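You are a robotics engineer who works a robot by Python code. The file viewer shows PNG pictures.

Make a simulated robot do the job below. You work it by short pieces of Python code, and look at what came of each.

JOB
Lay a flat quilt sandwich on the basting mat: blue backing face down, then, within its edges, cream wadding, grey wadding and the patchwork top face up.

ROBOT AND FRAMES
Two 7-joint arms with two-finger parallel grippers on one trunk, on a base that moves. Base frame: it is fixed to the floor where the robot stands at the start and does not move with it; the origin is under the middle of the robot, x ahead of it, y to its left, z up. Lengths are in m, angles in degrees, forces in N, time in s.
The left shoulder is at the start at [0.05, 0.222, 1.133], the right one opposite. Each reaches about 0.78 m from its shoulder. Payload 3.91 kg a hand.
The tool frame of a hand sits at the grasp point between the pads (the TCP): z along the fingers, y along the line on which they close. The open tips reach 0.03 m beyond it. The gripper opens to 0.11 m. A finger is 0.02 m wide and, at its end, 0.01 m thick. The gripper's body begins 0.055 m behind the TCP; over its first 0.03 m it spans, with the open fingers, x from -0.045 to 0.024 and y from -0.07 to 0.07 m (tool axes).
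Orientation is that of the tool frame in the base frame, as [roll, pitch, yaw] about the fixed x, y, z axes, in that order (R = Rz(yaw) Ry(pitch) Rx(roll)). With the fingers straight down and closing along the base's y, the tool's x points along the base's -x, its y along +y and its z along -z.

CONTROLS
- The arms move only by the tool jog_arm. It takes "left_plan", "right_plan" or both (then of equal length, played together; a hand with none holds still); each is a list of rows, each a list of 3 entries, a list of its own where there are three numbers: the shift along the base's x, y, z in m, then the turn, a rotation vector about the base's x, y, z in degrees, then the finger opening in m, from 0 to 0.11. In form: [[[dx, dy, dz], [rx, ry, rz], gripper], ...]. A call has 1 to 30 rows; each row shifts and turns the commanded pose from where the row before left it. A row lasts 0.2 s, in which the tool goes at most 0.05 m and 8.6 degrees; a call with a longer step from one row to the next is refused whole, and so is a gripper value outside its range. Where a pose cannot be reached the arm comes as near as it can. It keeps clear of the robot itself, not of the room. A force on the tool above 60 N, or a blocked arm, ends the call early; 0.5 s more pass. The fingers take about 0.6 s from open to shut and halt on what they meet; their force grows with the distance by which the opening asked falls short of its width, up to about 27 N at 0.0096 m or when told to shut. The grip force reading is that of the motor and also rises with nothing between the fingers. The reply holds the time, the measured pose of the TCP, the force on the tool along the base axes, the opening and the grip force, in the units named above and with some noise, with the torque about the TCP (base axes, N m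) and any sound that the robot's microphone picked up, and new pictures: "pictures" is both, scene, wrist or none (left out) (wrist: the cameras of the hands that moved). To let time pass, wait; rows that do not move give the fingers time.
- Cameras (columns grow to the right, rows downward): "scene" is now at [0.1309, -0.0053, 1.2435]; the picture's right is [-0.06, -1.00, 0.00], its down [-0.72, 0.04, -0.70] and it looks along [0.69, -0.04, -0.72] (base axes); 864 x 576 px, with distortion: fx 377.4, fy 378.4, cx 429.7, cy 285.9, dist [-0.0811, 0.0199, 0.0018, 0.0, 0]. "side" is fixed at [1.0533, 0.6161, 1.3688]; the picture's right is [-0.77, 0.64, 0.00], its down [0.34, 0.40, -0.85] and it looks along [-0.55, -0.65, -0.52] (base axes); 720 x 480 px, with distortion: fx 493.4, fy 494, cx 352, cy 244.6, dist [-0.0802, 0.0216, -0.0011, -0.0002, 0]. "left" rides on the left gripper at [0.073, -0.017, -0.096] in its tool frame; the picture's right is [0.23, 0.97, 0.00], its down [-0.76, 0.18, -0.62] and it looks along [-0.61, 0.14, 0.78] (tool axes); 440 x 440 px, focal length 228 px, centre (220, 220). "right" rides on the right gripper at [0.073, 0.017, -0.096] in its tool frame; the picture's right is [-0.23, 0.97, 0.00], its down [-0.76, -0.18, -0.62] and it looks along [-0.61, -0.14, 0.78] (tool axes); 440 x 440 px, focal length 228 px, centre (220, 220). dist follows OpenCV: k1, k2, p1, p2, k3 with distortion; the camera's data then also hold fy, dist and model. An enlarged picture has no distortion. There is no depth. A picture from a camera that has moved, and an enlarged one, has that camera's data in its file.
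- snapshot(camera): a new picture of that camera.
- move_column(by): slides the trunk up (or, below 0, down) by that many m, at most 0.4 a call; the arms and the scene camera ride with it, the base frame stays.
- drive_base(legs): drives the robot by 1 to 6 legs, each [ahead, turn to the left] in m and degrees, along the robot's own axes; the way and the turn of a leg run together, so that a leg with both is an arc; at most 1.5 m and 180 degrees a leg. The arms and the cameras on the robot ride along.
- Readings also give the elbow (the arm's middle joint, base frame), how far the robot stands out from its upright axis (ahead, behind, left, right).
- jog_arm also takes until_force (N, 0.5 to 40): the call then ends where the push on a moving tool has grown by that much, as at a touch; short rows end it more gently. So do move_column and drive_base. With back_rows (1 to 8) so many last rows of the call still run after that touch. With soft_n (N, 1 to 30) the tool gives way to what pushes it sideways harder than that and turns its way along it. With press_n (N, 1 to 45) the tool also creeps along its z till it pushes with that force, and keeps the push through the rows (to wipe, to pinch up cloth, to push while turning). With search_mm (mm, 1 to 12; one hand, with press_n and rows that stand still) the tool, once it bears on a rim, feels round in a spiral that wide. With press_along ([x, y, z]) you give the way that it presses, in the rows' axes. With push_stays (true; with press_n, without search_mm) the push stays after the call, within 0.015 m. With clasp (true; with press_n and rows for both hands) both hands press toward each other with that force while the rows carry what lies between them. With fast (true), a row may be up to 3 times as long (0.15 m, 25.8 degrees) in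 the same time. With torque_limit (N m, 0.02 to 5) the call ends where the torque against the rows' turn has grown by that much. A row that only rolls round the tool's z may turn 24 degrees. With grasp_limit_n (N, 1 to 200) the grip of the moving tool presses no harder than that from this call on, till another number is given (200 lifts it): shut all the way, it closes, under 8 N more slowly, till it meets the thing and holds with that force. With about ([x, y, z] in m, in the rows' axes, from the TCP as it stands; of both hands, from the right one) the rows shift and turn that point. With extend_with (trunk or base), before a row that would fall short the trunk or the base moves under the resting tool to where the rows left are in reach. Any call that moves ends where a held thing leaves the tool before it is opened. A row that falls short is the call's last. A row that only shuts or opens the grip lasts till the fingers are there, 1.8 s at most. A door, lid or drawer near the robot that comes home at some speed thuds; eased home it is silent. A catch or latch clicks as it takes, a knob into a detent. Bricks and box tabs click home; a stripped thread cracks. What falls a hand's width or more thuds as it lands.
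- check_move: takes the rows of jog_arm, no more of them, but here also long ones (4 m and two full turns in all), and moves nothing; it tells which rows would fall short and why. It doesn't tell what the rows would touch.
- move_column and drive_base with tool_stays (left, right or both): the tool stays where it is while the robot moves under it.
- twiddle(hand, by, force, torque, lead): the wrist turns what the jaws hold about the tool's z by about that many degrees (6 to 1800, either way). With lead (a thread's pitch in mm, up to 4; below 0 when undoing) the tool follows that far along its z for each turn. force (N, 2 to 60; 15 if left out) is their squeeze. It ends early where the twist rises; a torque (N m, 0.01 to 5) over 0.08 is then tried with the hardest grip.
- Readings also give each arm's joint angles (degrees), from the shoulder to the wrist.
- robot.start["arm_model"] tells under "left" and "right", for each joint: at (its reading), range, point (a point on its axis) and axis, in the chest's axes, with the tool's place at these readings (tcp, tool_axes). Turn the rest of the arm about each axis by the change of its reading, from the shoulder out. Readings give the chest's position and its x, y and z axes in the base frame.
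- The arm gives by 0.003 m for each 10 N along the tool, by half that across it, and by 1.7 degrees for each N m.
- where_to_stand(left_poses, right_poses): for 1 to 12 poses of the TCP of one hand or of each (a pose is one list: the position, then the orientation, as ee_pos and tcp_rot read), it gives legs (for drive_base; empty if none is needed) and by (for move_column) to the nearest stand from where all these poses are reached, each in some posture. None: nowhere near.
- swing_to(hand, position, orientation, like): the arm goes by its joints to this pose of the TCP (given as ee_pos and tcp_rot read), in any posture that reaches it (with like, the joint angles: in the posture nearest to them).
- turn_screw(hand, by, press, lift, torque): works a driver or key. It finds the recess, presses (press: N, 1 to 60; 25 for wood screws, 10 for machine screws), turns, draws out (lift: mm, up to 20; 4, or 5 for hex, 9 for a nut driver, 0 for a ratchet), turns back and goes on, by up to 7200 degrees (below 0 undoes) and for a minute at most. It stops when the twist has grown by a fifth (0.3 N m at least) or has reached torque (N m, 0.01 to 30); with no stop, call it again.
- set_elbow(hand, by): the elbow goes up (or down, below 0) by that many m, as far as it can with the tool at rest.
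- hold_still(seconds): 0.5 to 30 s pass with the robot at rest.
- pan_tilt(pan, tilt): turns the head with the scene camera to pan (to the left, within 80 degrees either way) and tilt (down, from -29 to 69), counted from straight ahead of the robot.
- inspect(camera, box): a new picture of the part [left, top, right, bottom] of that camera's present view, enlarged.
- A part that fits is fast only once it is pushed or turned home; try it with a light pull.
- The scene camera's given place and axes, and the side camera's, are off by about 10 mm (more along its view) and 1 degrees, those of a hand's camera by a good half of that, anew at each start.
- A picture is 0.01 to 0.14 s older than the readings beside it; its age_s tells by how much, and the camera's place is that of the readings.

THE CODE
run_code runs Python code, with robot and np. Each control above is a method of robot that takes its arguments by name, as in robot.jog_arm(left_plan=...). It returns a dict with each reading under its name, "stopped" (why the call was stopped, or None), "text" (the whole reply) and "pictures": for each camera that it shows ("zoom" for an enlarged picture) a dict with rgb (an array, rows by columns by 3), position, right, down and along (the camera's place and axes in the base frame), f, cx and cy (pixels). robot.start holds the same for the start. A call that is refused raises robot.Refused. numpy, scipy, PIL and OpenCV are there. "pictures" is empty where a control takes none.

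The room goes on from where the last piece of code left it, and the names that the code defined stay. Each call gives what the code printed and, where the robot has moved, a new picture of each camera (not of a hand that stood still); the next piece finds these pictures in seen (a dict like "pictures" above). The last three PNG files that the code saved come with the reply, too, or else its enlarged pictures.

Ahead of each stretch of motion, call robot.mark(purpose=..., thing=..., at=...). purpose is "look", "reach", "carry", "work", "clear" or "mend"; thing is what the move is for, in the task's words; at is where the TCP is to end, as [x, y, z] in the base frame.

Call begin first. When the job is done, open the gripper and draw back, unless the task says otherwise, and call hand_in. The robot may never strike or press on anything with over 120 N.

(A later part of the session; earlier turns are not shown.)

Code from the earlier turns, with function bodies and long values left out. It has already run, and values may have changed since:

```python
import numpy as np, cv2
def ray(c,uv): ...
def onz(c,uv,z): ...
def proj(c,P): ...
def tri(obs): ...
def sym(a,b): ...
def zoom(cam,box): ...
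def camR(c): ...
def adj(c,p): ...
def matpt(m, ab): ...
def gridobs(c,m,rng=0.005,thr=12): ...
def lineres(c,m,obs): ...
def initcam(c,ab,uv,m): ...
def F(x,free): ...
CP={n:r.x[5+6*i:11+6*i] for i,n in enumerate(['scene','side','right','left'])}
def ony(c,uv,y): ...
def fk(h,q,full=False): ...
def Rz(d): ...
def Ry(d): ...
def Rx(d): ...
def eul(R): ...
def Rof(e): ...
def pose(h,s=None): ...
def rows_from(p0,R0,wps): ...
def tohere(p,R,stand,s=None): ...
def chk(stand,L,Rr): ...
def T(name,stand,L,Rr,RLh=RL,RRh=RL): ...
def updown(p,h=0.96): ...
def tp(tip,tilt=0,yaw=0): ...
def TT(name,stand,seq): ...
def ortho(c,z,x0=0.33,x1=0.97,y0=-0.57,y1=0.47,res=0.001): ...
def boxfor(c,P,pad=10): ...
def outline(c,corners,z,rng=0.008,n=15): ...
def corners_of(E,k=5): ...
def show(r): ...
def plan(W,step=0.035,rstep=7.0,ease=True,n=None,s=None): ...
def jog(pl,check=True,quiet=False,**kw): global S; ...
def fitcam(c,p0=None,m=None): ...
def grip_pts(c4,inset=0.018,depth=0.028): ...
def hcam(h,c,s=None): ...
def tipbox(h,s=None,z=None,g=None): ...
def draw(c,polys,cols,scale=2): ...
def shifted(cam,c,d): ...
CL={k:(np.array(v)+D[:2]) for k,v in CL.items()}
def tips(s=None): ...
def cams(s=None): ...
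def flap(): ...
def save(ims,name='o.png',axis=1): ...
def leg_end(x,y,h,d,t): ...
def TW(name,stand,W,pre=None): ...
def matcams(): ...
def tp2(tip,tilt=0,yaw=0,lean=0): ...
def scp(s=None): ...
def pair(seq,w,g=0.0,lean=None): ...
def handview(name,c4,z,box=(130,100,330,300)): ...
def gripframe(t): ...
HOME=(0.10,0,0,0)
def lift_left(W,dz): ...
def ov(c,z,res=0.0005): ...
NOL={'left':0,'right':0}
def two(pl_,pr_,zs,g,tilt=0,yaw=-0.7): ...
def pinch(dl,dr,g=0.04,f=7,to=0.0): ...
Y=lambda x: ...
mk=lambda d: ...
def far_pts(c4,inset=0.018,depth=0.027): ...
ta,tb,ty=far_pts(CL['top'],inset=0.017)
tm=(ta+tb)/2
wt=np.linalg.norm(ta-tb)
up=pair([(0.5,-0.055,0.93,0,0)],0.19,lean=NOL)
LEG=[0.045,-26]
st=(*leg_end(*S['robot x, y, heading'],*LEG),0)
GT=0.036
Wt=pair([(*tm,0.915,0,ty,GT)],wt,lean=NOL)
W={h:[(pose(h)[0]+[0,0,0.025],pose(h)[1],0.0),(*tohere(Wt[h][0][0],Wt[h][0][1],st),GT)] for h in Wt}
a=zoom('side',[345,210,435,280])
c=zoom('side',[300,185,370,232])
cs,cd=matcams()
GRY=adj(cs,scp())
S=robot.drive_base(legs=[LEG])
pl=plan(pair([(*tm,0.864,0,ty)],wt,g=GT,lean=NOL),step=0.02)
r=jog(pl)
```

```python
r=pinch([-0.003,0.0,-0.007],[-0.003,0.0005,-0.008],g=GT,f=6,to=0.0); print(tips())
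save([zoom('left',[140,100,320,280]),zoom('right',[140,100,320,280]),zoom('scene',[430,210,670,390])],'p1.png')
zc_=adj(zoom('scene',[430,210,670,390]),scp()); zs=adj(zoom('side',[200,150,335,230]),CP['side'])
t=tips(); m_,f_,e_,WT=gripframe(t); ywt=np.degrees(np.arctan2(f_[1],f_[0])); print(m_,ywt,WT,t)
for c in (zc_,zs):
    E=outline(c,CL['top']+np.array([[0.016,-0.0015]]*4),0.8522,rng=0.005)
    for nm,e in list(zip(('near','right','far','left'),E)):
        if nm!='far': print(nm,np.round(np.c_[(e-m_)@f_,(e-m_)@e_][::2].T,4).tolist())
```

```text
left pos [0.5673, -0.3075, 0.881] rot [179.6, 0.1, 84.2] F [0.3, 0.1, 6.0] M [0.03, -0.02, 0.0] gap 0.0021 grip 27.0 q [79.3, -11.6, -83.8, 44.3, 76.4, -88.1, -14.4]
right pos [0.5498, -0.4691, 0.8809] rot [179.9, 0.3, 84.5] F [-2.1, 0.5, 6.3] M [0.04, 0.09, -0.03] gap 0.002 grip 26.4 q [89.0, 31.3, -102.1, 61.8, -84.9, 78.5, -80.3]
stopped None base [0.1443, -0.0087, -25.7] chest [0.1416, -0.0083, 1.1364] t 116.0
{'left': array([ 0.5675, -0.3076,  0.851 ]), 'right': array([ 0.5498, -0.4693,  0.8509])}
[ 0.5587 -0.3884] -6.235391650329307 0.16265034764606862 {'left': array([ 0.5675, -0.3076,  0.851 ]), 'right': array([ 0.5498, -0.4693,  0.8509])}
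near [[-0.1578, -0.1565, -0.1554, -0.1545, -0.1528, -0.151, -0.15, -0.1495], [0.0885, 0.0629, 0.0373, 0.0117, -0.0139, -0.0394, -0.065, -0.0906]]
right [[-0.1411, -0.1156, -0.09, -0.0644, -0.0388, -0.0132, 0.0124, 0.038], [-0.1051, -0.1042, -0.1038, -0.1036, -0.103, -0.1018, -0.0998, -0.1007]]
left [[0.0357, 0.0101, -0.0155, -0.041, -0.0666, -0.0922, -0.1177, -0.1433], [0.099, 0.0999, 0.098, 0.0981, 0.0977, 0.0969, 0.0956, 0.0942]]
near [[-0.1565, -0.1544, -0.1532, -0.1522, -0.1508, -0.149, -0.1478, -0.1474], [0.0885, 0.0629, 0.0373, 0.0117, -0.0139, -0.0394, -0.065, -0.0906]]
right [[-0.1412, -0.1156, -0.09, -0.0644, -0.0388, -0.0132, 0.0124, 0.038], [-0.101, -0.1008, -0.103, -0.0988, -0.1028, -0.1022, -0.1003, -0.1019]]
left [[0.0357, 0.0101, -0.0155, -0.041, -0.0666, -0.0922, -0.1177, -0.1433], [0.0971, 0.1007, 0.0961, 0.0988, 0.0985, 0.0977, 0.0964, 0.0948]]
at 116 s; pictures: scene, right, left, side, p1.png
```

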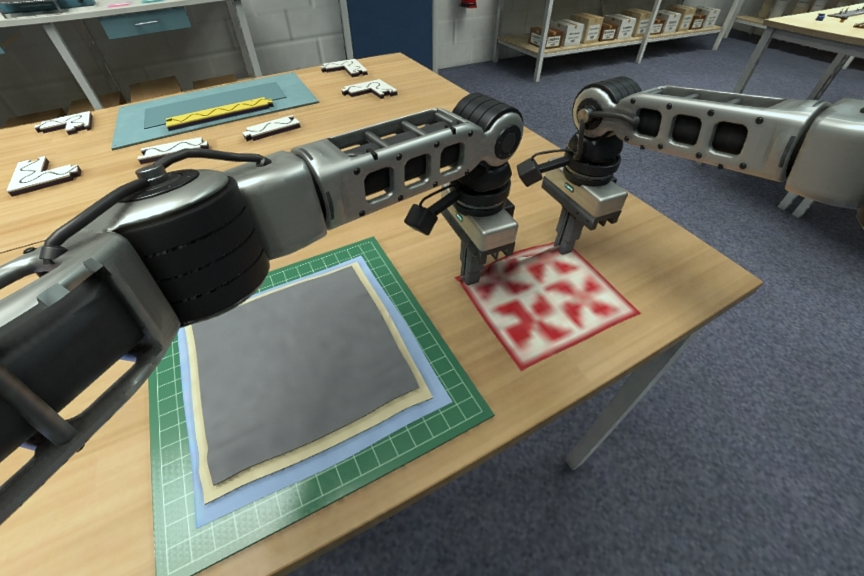

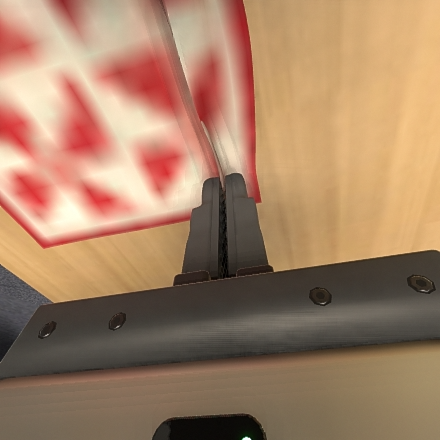

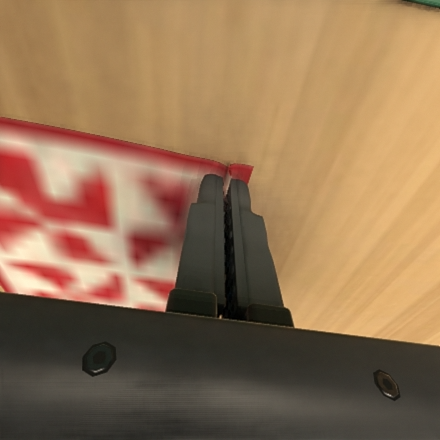

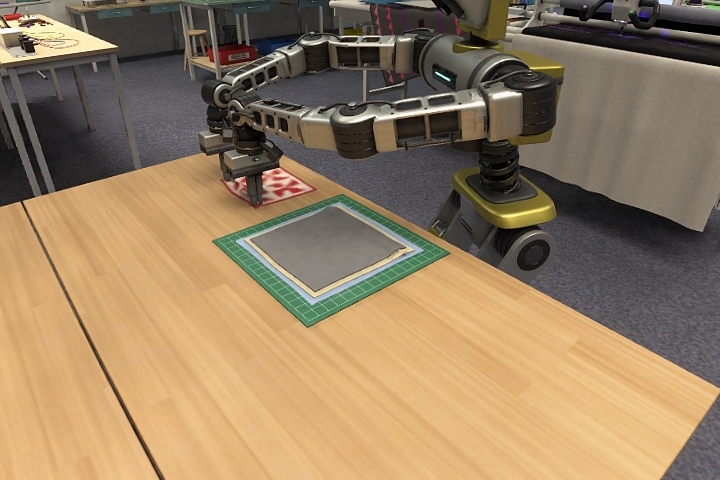

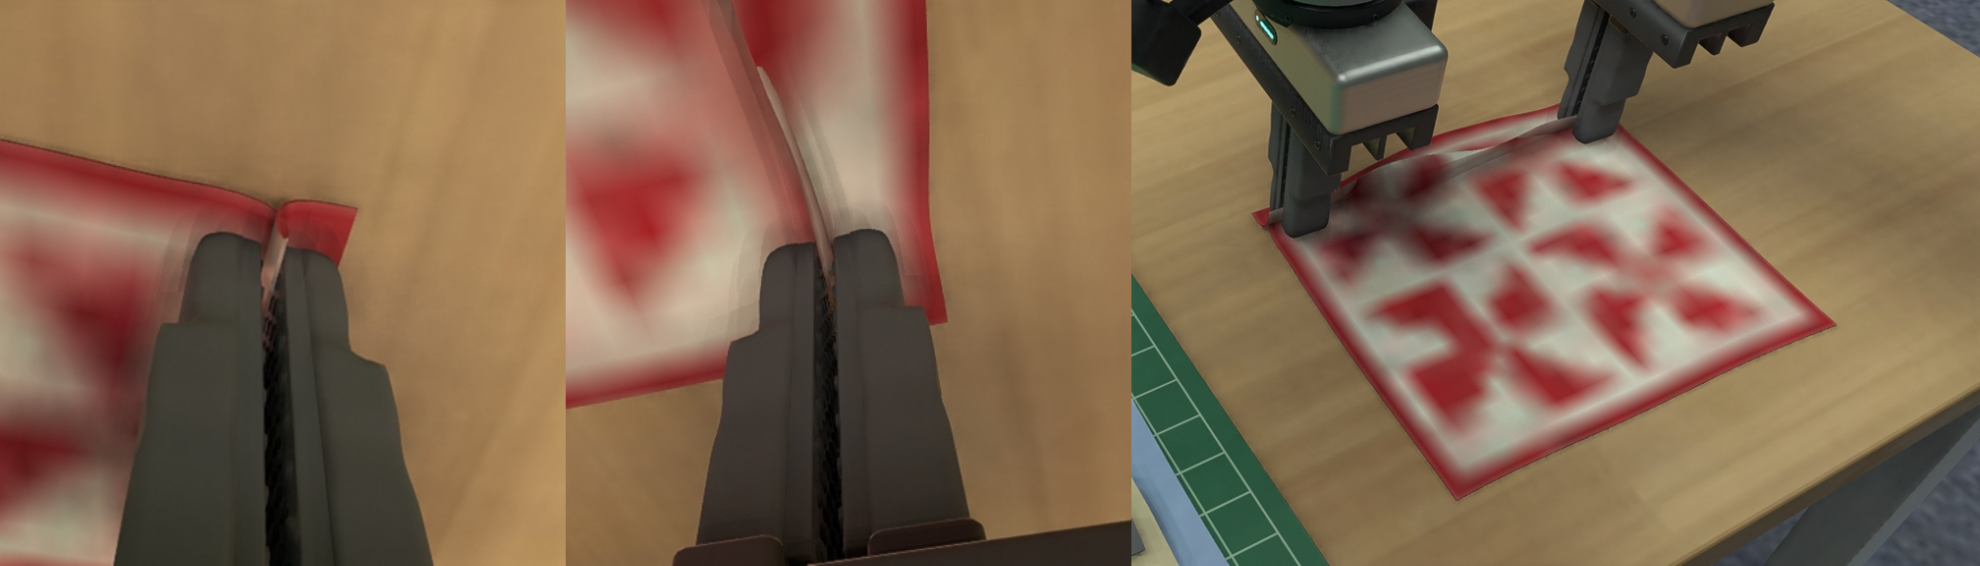

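```python
W=pair([(m_[0]-0.01,m_[1]+0.001,0.90,0,ywt),(m_[0]-0.045,m_[1]+0.008,0.985,3,ywt),(m_[0]-0.07,m_[1]+0.04,1.04,6,ywt-5)],WT-0.001,g=0.0,lean=NOL)
We=lift_left(pair([(0.457,-0.054,1.048,8,-1.0)],WT-0.001,g=0.0,lean=NOL),0.005)
for h in W: W[h].append((*tohere(We[h][0][0],We[h][0][1],HOME),0.0))
pl=plan(W,step=0.03,rstep=5);print(len(pl['left_plan']))
robot.mark(purpose='carry',thing='patchwork top',at=[0.454,0.027,1.08])
r=jog(pl)
if r and not r['stopped'] and min(r['left_finger_gap'],r['right_finger_gap'])>0.001:
    S=robot.drive_base(legs=[[-0.046,26]]); show(S); print(tips())
    a1=zoom('side',[270,80,470,280]);c1=zoom('scene',[300,160,660,400]);save([a1],'s1.png');save([c1],'s2.png')
```

```text
16
left pos [0.4768, -0.1371, 1.0781] rot [172.7, 0.2, 63.7] F [-0.8, -0.5, 0.0] M [-0.05, 0.01, 0.06] gap 0.002 grip 26.6 q [105.1, 22.1, -79.9, 111.5, 101.6, -99.1, 0.5]
right pos [0.4022, -0.284, 1.0723] rot [172.1, -0.4, 63.1] F [0.7, 0.6, 0.1] M [-0.03, 0.01, 0.05] gap 0.002 grip 25.7 q [116.5, 43.4, -92.7, 122.5, -73.1, 91.1, -10.2]
stopped None base [0.1443, -0.0088, -25.7] chest [0.1423, -0.0093, 1.1356] t 119.6
left pos [0.4543, 0.0336, 1.0772] rot [172.6, 0.2, 89.7] F [-0.6, 0.3, -0.4] M [-0.02, 0.01, -0.06] gap 0.0022 grip 26.8 q [105.1, 22.0, -79.9, 111.4, 101.5, -99.2, 0.5]
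right pos [0.4522, -0.1316, 1.0712] rot [172.2, -0.4, 89.2] F [-0.5, -0.1, 0.0] M [0.03, -0.01, 0.01] gap 0.002 grip 25.5 q [116.5, 43.5, -92.7, 122.4, -73.1, 91.1, -10.2]
stopped None base [0.0976, 0.0011, 0.3] chest [0.0985, 0.0013, 1.1353] t 121.6
{'left': array([0.4582, 0.0335, 1.0475]), 'right': array([ 0.4563, -0.1314,  1.0415])}
at 122 s; pictures: scene, right, left, side, s1.png, s2.png
```

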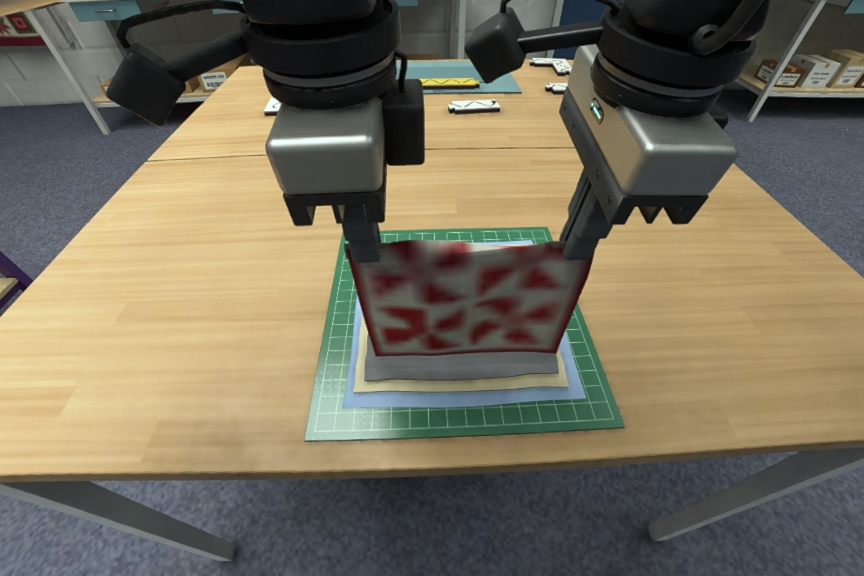

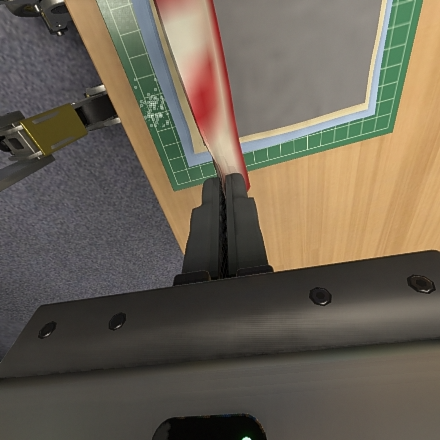

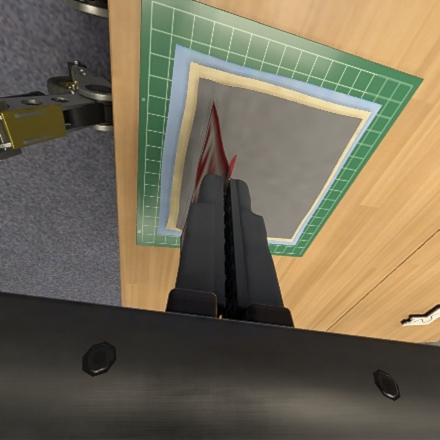

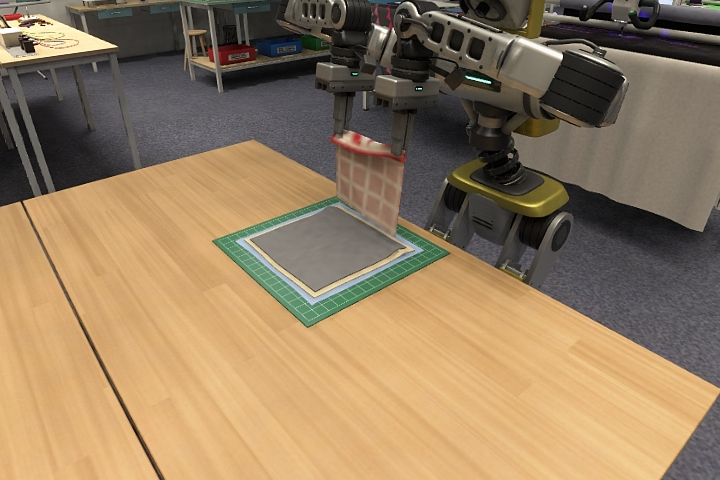

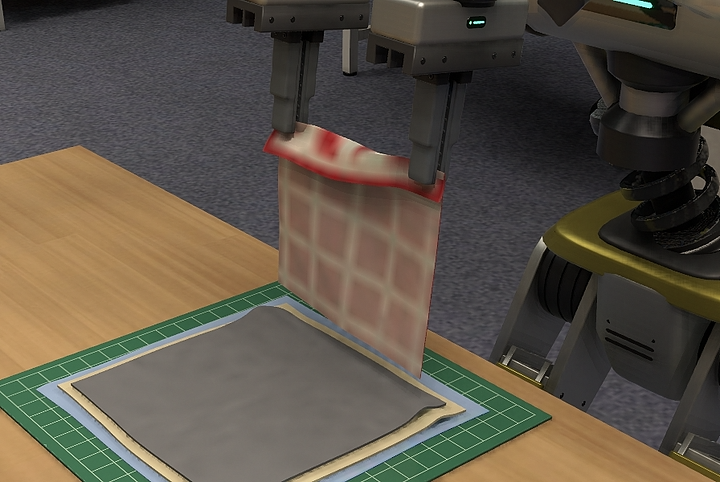

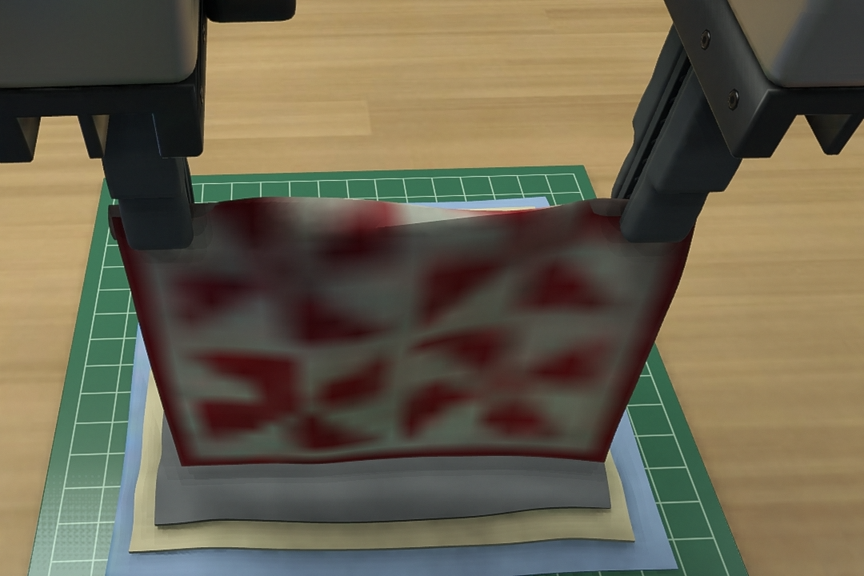

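```python
A=adj(a1,CP['side']);C=adj(c1,scp())
print('bl',tri([(A,(419,378)),(C,(181,466))]));print('br',tri([(A,(279,281)),(C,(604,461))]))
print('mid',onz(C,(400,458),0.889),tips())
save([zoom('left',[170,80,280,200]),zoom('right',[140,0,280,200])],'s3.png')
```

```text
bl (array([0.4671, 0.0441, 0.8859]), array([0.0003, 0.0003]))
br (array([ 0.4534, -0.1536,  0.8944]), array([0.0001, 0.0001]))
mid [ 0.4636 -0.0598  0.889 ] {'left': array([0.4582, 0.0335, 1.0475]), 'right': array([ 0.4563, -0.1314,  1.0415])}
at 122 s; pictures: s3.png
```

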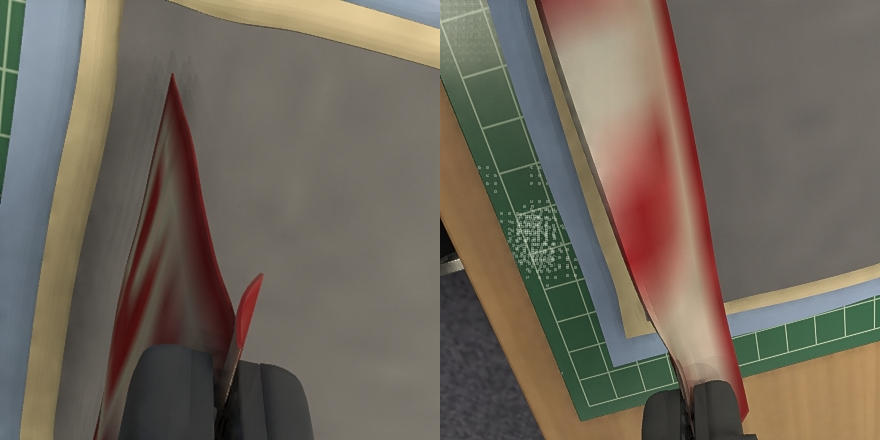

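```python
W={'left':[],'right':[]}
for (x,z,tl,yw_,dz,y) in ((0.453,1.024,8,-0.3,0.008,-0.050),(0.470,1.010,8,-0.5,0.008,-0.0503),(0.503,0.988,8,-1,0.007,-0.051),(0.545,0.95,9,-1.7,0.005,-0.052),(0.581,0.912,12,-2.4,0.003,-0.0532),(0.597,0.893,15,-2.8,0.001,-0.0538),(0.605,0.882,18,-3.0,0.0,-0.054)):
    w_=lift_left(pair([(x,y,z,tl,yw_)],WT-0.0005,g=0.0,lean=NOL),dz)
    for h in W: W[h]+=w_[h]
pl=plan(W,step=0.018,rstep=4);print(len(pl['left_plan']))
robot.mark(purpose='carry',thing='patchwork top',at=[0.60,0.027,0.911])
r=jog(pl); print(tips())
cs,cd=matcams()
save([ov(adj(cs,scp()),0.8625),ov(adj(cd,CP['side']),0.8625)],'c2.png')
a=zoom('side',[255,205,365,290]);b=zoom('left',[160,110,300,250]);c=zoom('right',[110,20,330,240]);save([a,b,c],'t1.png')
```

```text
17
left pos [0.5966, 0.027, 0.9092] rot [161.9, -0.3, 86.9] F [-0.5, -0.1, -0.2] M [0.05, 0.01, 0.0] gap 0.0022 grip 27.4 q [88.9, 17.8, -96.6, 91.0, 71.5, -77.5, -17.1]
right pos [0.5935, -0.1344, 0.9105] rot [161.8, 0.0, 87.1] F [-0.3, -0.1, -0.2] M [0.0, 0.0, -0.02] gap 0.002 grip 26.0 q [97.4, 35.6, -107.5, 102.7, -104.9, 70.1, -15.8]
stopped None base [0.0974, 0.0011, 0.3] chest [0.0991, 0.0013, 1.1335] t 125.9
{'left': array([0.6059, 0.0266, 0.8807]), 'right': array([ 0.6029, -0.1349,  0.882 ])}
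at 126 s; pictures: scene, right, left, side, c2.png, t1.png
```

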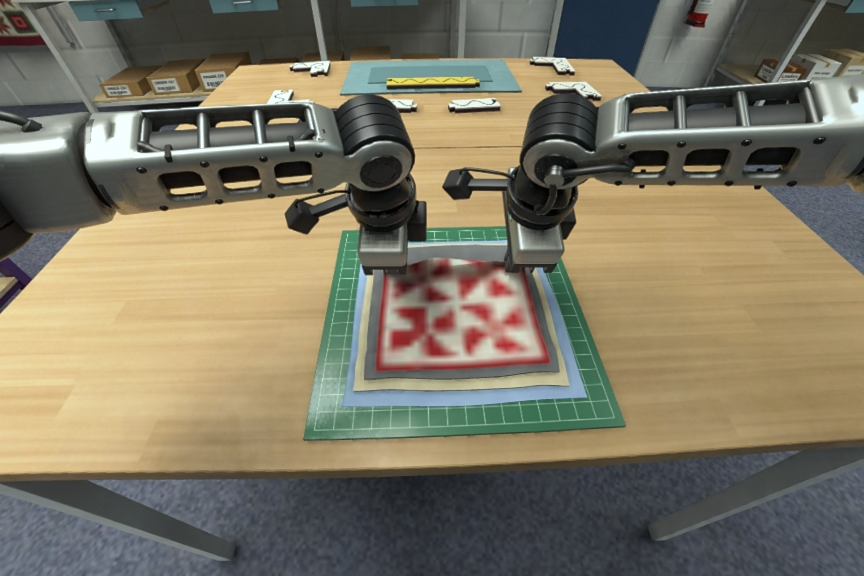

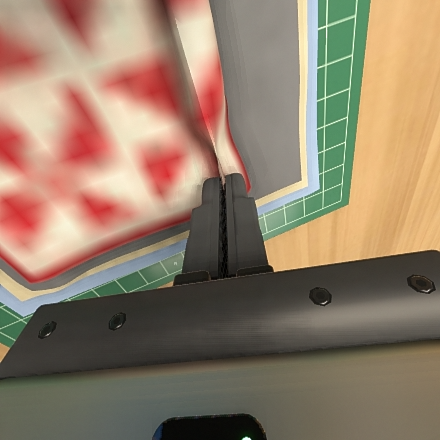

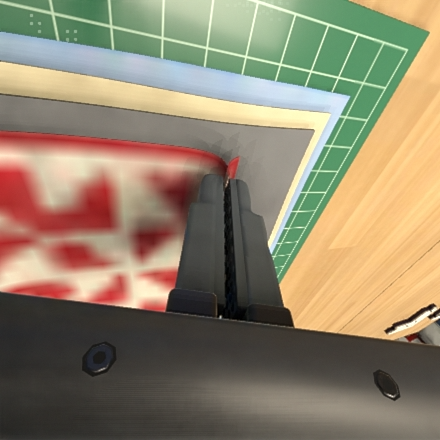

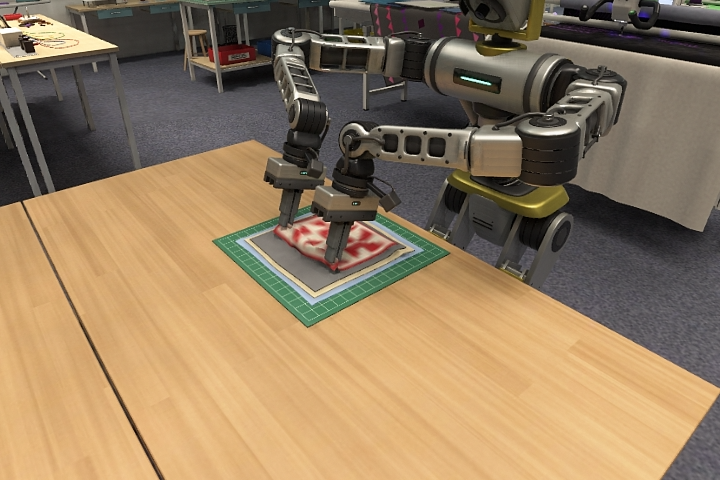

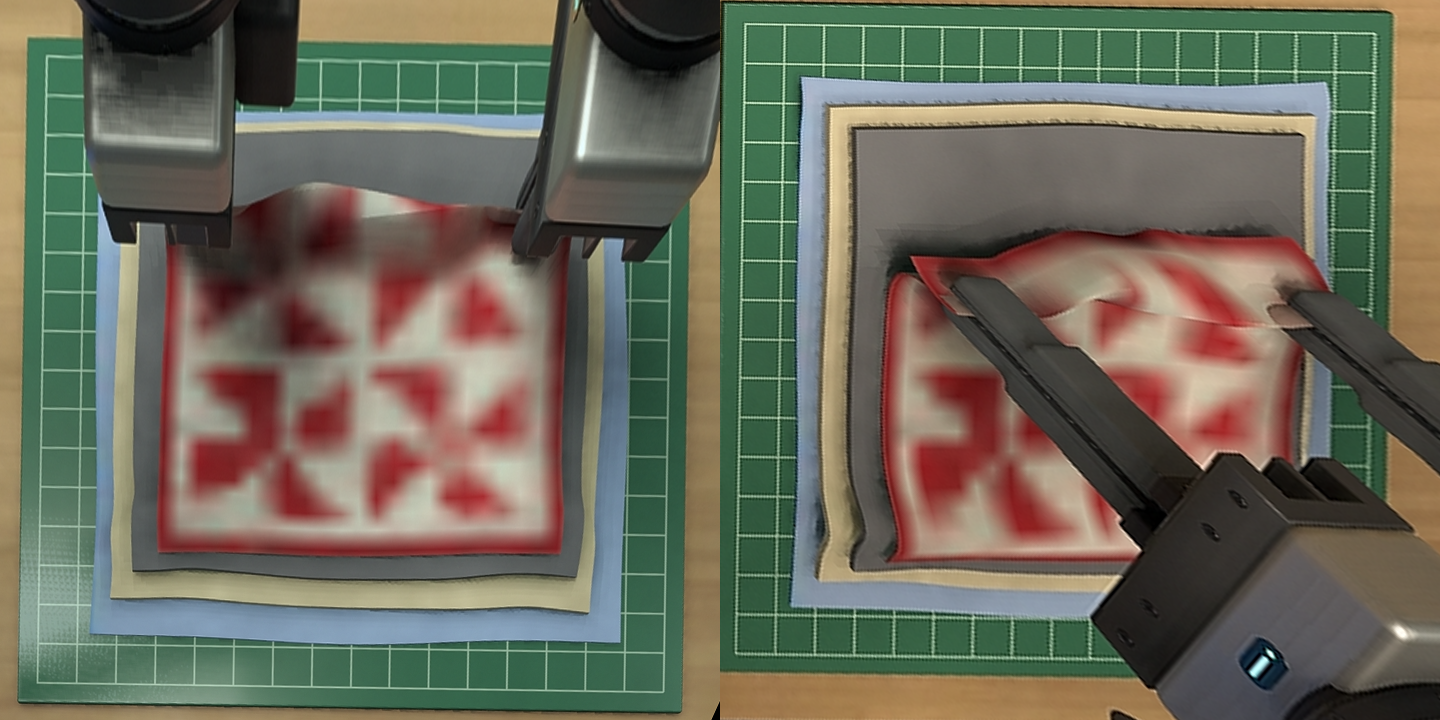

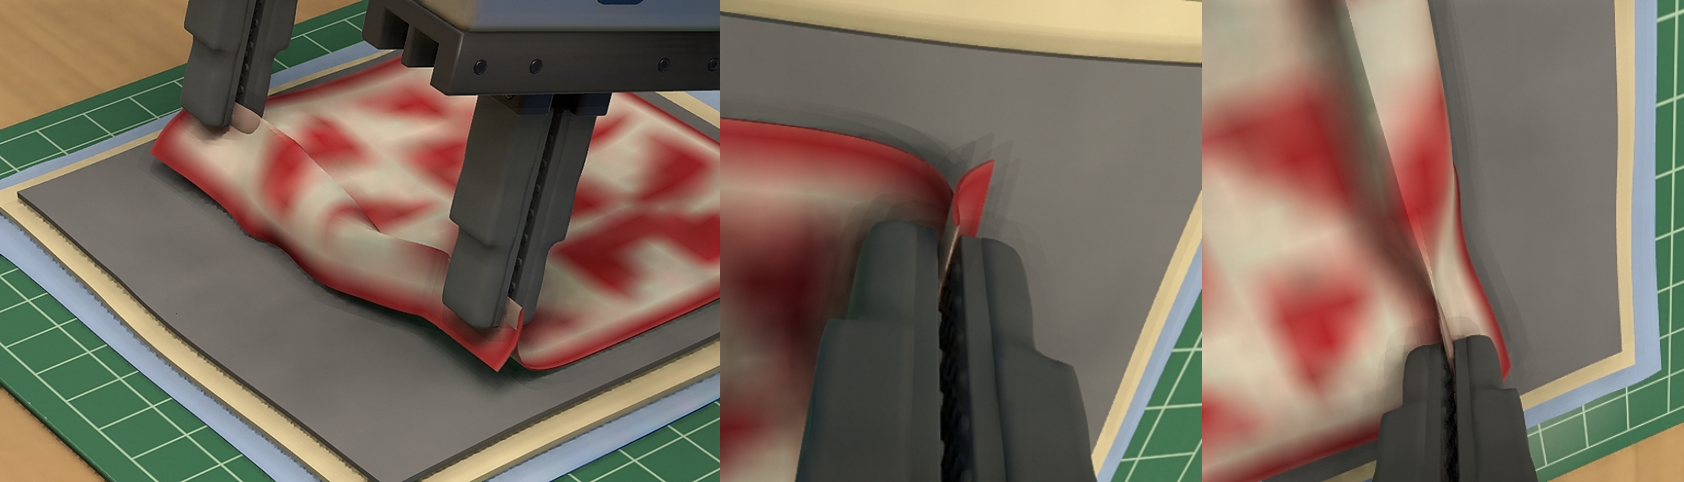

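```python
a=zoom('side',[270,220,345,275]);b=zoom('right',[130,0,290,160]);c=zoom('scene',[390,235,540,300])
save([a,b],'t1.png');save([c],'t2.png')
```

```text
at 126 s; pictures: t1.png, t2.png
```

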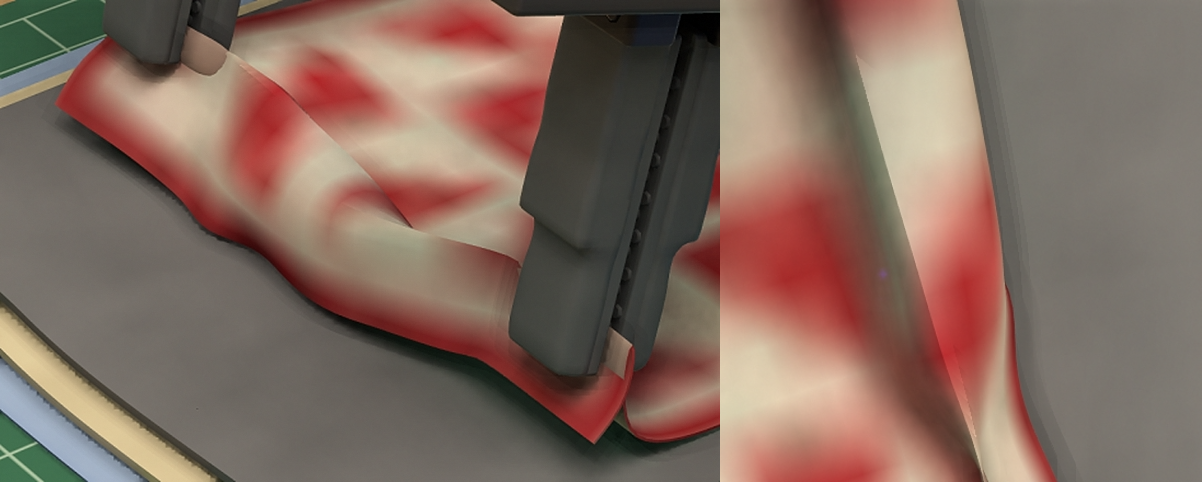

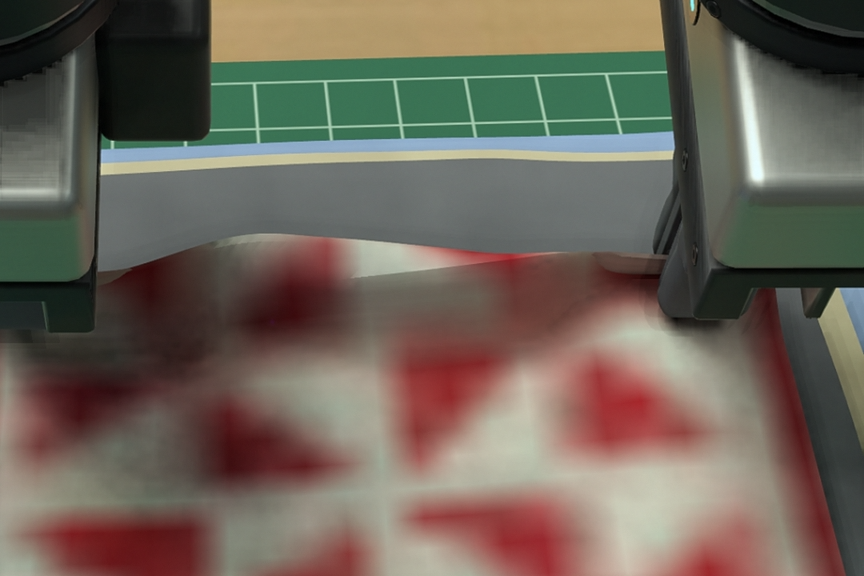

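```python
def lr(seq,g=0.0,yaw=-3.0,yl=0.0268,yr=-0.1352):
    return {'left':[(*tp2((xl,yl,z),tl,yaw,0),g) for xl,xr,z,tl in seq],'right':[(*tp2((xr,yr,z),tl,yaw,0),g) for xl,xr,z,tl in seq]}
pl=plan(lr([(0.608,0.602,0.887,27),(0.611,0.603,0.884,35),(0.613,0.605,0.873,35)]),step=0.007,rstep=4);print(len(pl['left_plan']))
r=jog(pl); print(tips())
cs,cd=matcams()
save([ov(adj(cs,scp()),0.8625),ov(adj(cd,CP['side']),0.8625)],'c2.png')
a=zoom('side',[255,205,365,290]);b=zoom('left',[160,110,300,250]);c=zoom('right',[110,20,330,240]);save([a,b,c],'t1.png')
```

```text
9
left pos [0.5985, 0.0292, 0.8978] rot [145.2, 0.3, 87.1] F [0.0, -0.2, -0.8] M [0.03, 0.05, -0.02] gap 0.0022 grip 26.5 q [87.2, 20.6, -101.6, 102.0, 49.1, -74.0, -1.8]
right pos [0.5871, -0.1339, 0.8996] rot [145.1, 0.1, 87.2] F [-1.0, -0.2, 0.4] M [-0.01, -0.01, 0.03] gap 0.002 grip 25.4 q [94.9, 38.1, -111.5, 114.4, -131.2, 69.0, 2.2]
stopped None base [0.0974, 0.0011, 0.3] chest [0.099, 0.0012, 1.1335] t 128.0
{'left': array([0.6156, 0.0282, 0.8732]), 'right': array([ 0.6042, -0.1348,  0.875 ])}
at 128 s; pictures: scene, right, left, side, c2.png, t1.png
```

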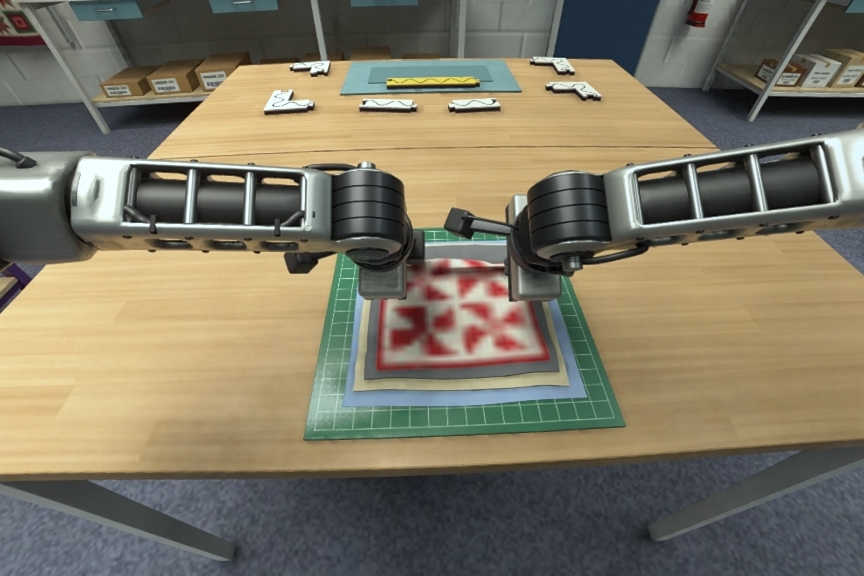

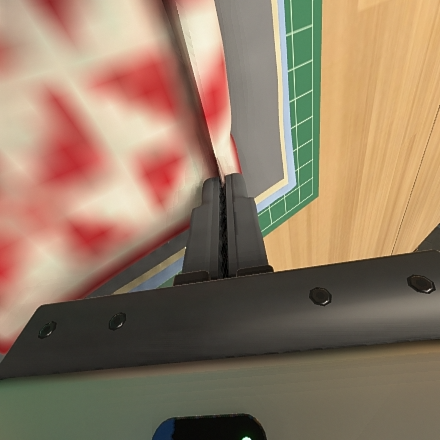

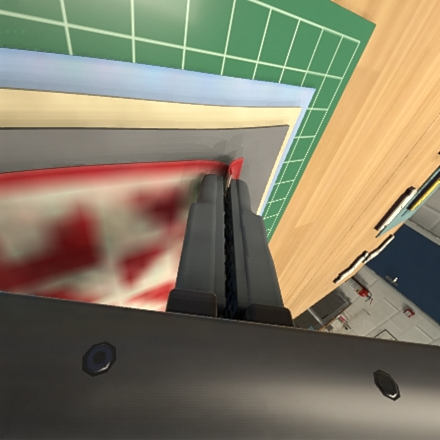

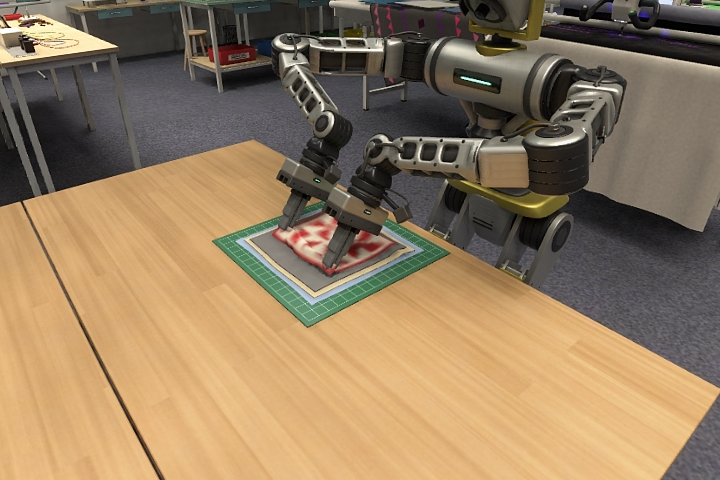

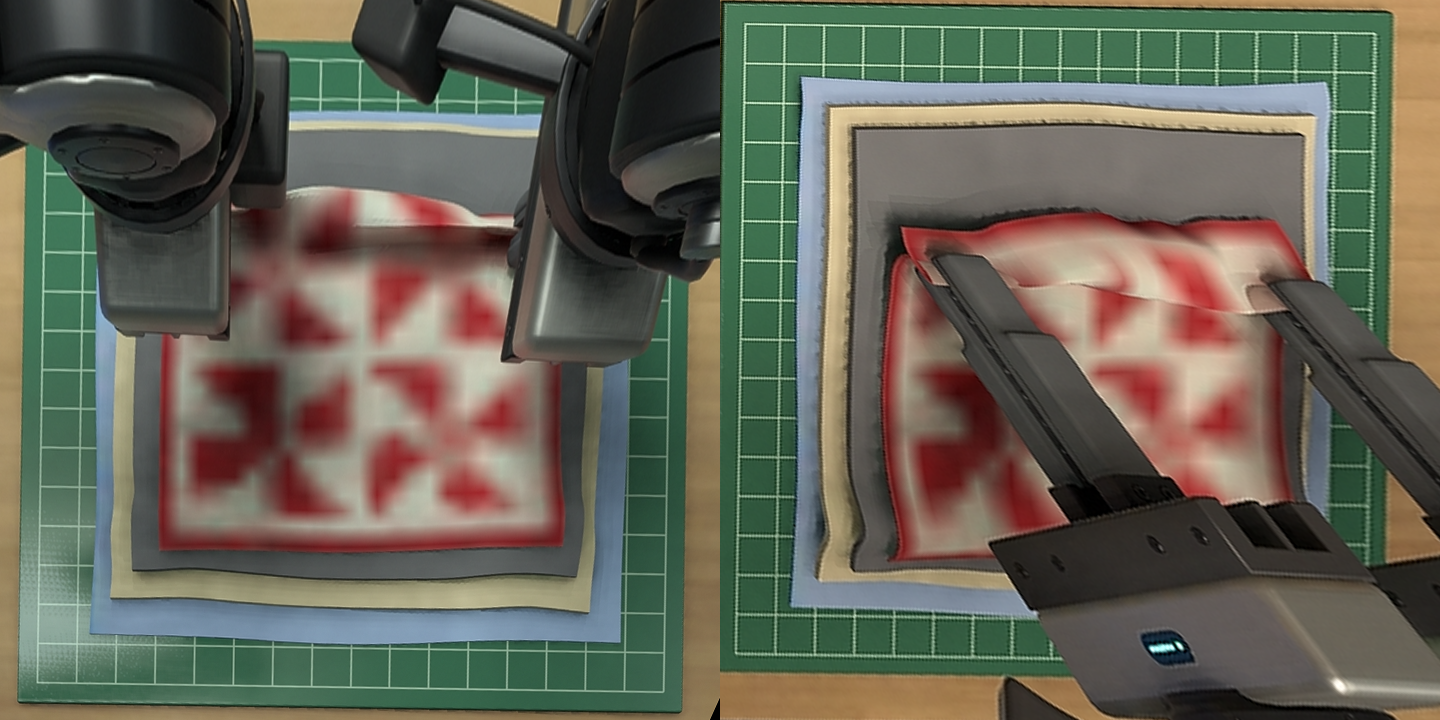

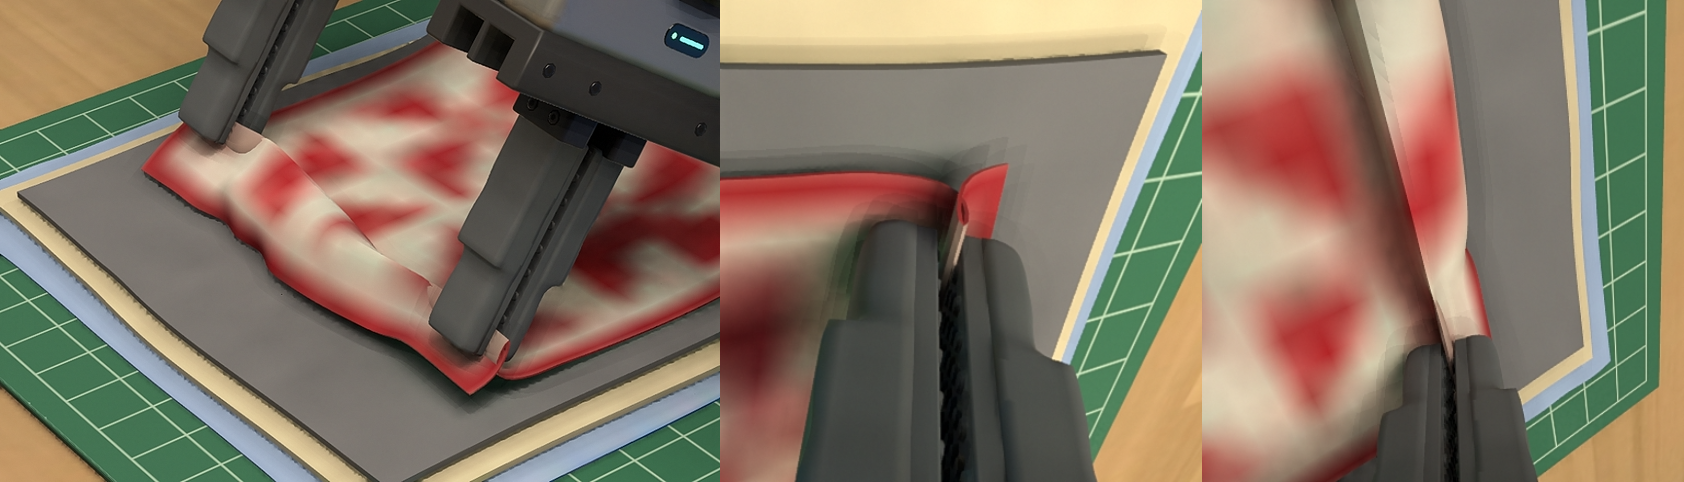

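```python
pl=plan(lr([(0.6155,0.605,0.8695,31),(0.616,0.6055,0.8665,16),(0.616,0.6055,0.864,0)],yl=0.028,yr=-0.135),step=0.006,rstep=5);print(len(pl['left_plan']))
robot.mark(purpose='carry',thing='patchwork top',at=[0.616,0.028,0.891])
r=jog(pl); print(tips())
a=zoom('side',[255,205,365,290]);b=zoom('left',[160,110,300,250]);c=zoom('right',[110,20,330,240]);save([a,b,c],'t1.png')
```

```text
10
left pos [0.615, 0.0272, 0.894] rot [179.8, 0.0, 86.7] F [0.5, -0.5, -0.3] M [0.0, -0.04, -0.03] gap 0.0022 grip 27.1 q [86.0, 10.2, -93.2, 67.5, 87.7, -84.8, -36.0]
right pos [0.6037, -0.1352, 0.8924] rot [-180.0, 0.1, 86.8] F [-0.4, 0.8, 0.5] M [0.03, -0.01, 0.0] gap 0.002 grip 25.7 q [93.3, 28.9, -104.6, 82.4, -85.2, 77.5, -34.1]
stopped None base [0.0974, 0.0011, 0.3] chest [0.099, 0.0012, 1.1334] t 130.5
{'left': array([0.6151, 0.0272, 0.864 ]), 'right': array([ 0.6037, -0.1353,  0.8624])}
at 131 s; pictures: scene, right, left, side, t1.png
```

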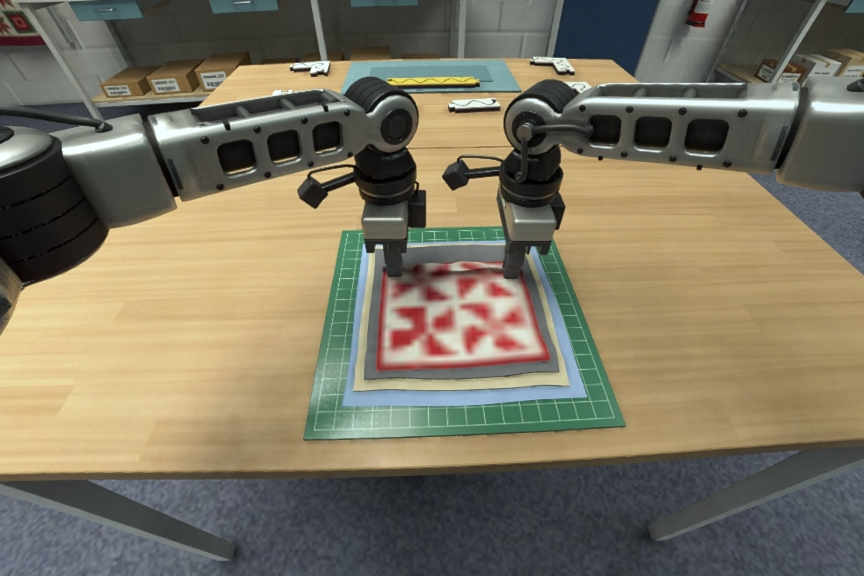

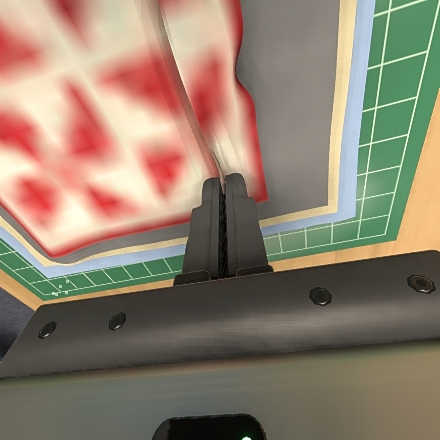

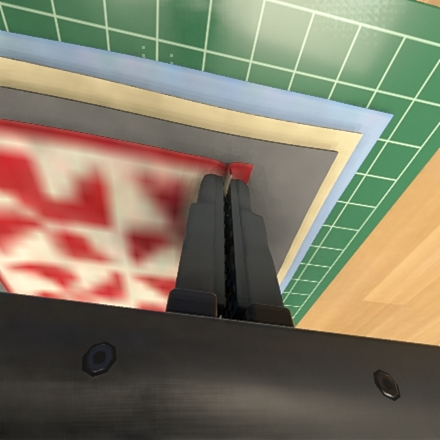

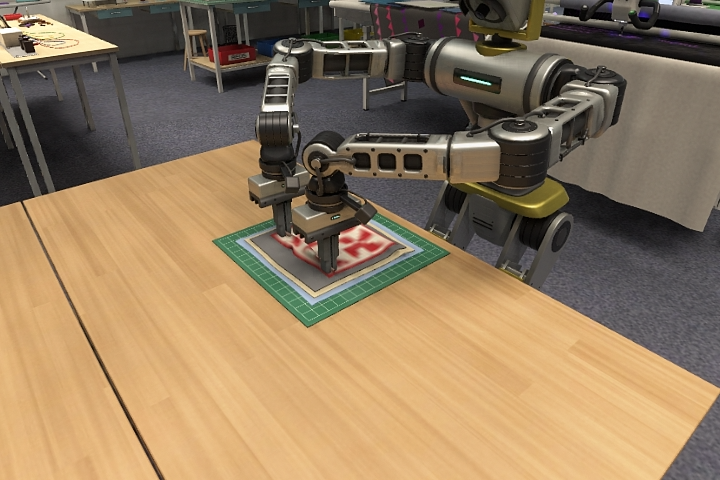

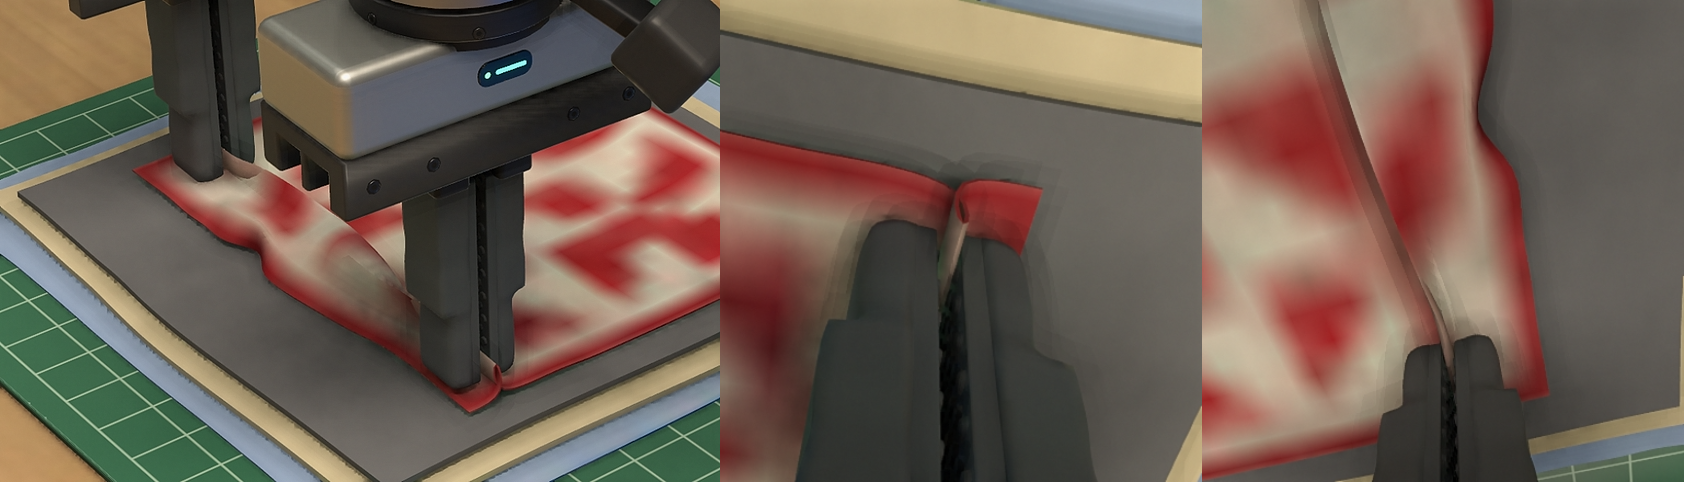

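```python
fx=np.array([np.cos(np.radians(-2)),np.sin(np.radians(-2)),0])
def spread(g0,gs,extra=0.0):
    rows=[];g=g0
    for g1 in gs: rows.append([list(map(float,fx*((g1-g)/2+extra))),[0,0,0],g1]); g=g1
    return rows
rows=[[[0,0,0],[0,0,0],0.0]]*3+spread(0.002,[0.0065,0.011,0.0155,0.02],0.0002)
robot.mark(purpose='work',thing='patchwork top',at=[0.633,0.027,0.89])
r=jog({'left_plan':rows,'right_plan':rows},check=False,press_n=4); print(tips())
a=zoom('side',[255,205,365,290]);b=zoom('left',[140,100,320,280]);c=zoom('right',[110,20,330,240]);save([a,b,c],'t1.png')
```

```text
left pos [0.6251, 0.0267, 0.8904] rot [-180.0, 0.1, 86.9] F [-1.0, 0.0, 2.0] M [0.01, 0.03, -0.01] gap 0.0199 grip 0.1 q [85.4, 8.6, -92.9, 63.3, 87.7, -84.7, -38.5]
right pos [0.6151, -0.1343, 0.8912] rot [179.9, 0.1, 86.8] F [-0.3, -0.2, 2.9] M [0.0, 0.02, 0.02] gap 0.0206 grip 0.0 q [92.8, 27.7, -104.4, 79.4, -85.1, 77.5, -35.8]
stopped None base [0.0974, 0.0011, 0.3] chest [0.0986, 0.0013, 1.1334] t 132.3
{'left': array([0.6251, 0.0266, 0.8604]), 'right': array([ 0.6151, -0.1344,  0.8612])}
at 132 s; pictures: scene, right, left, side, t1.png
```

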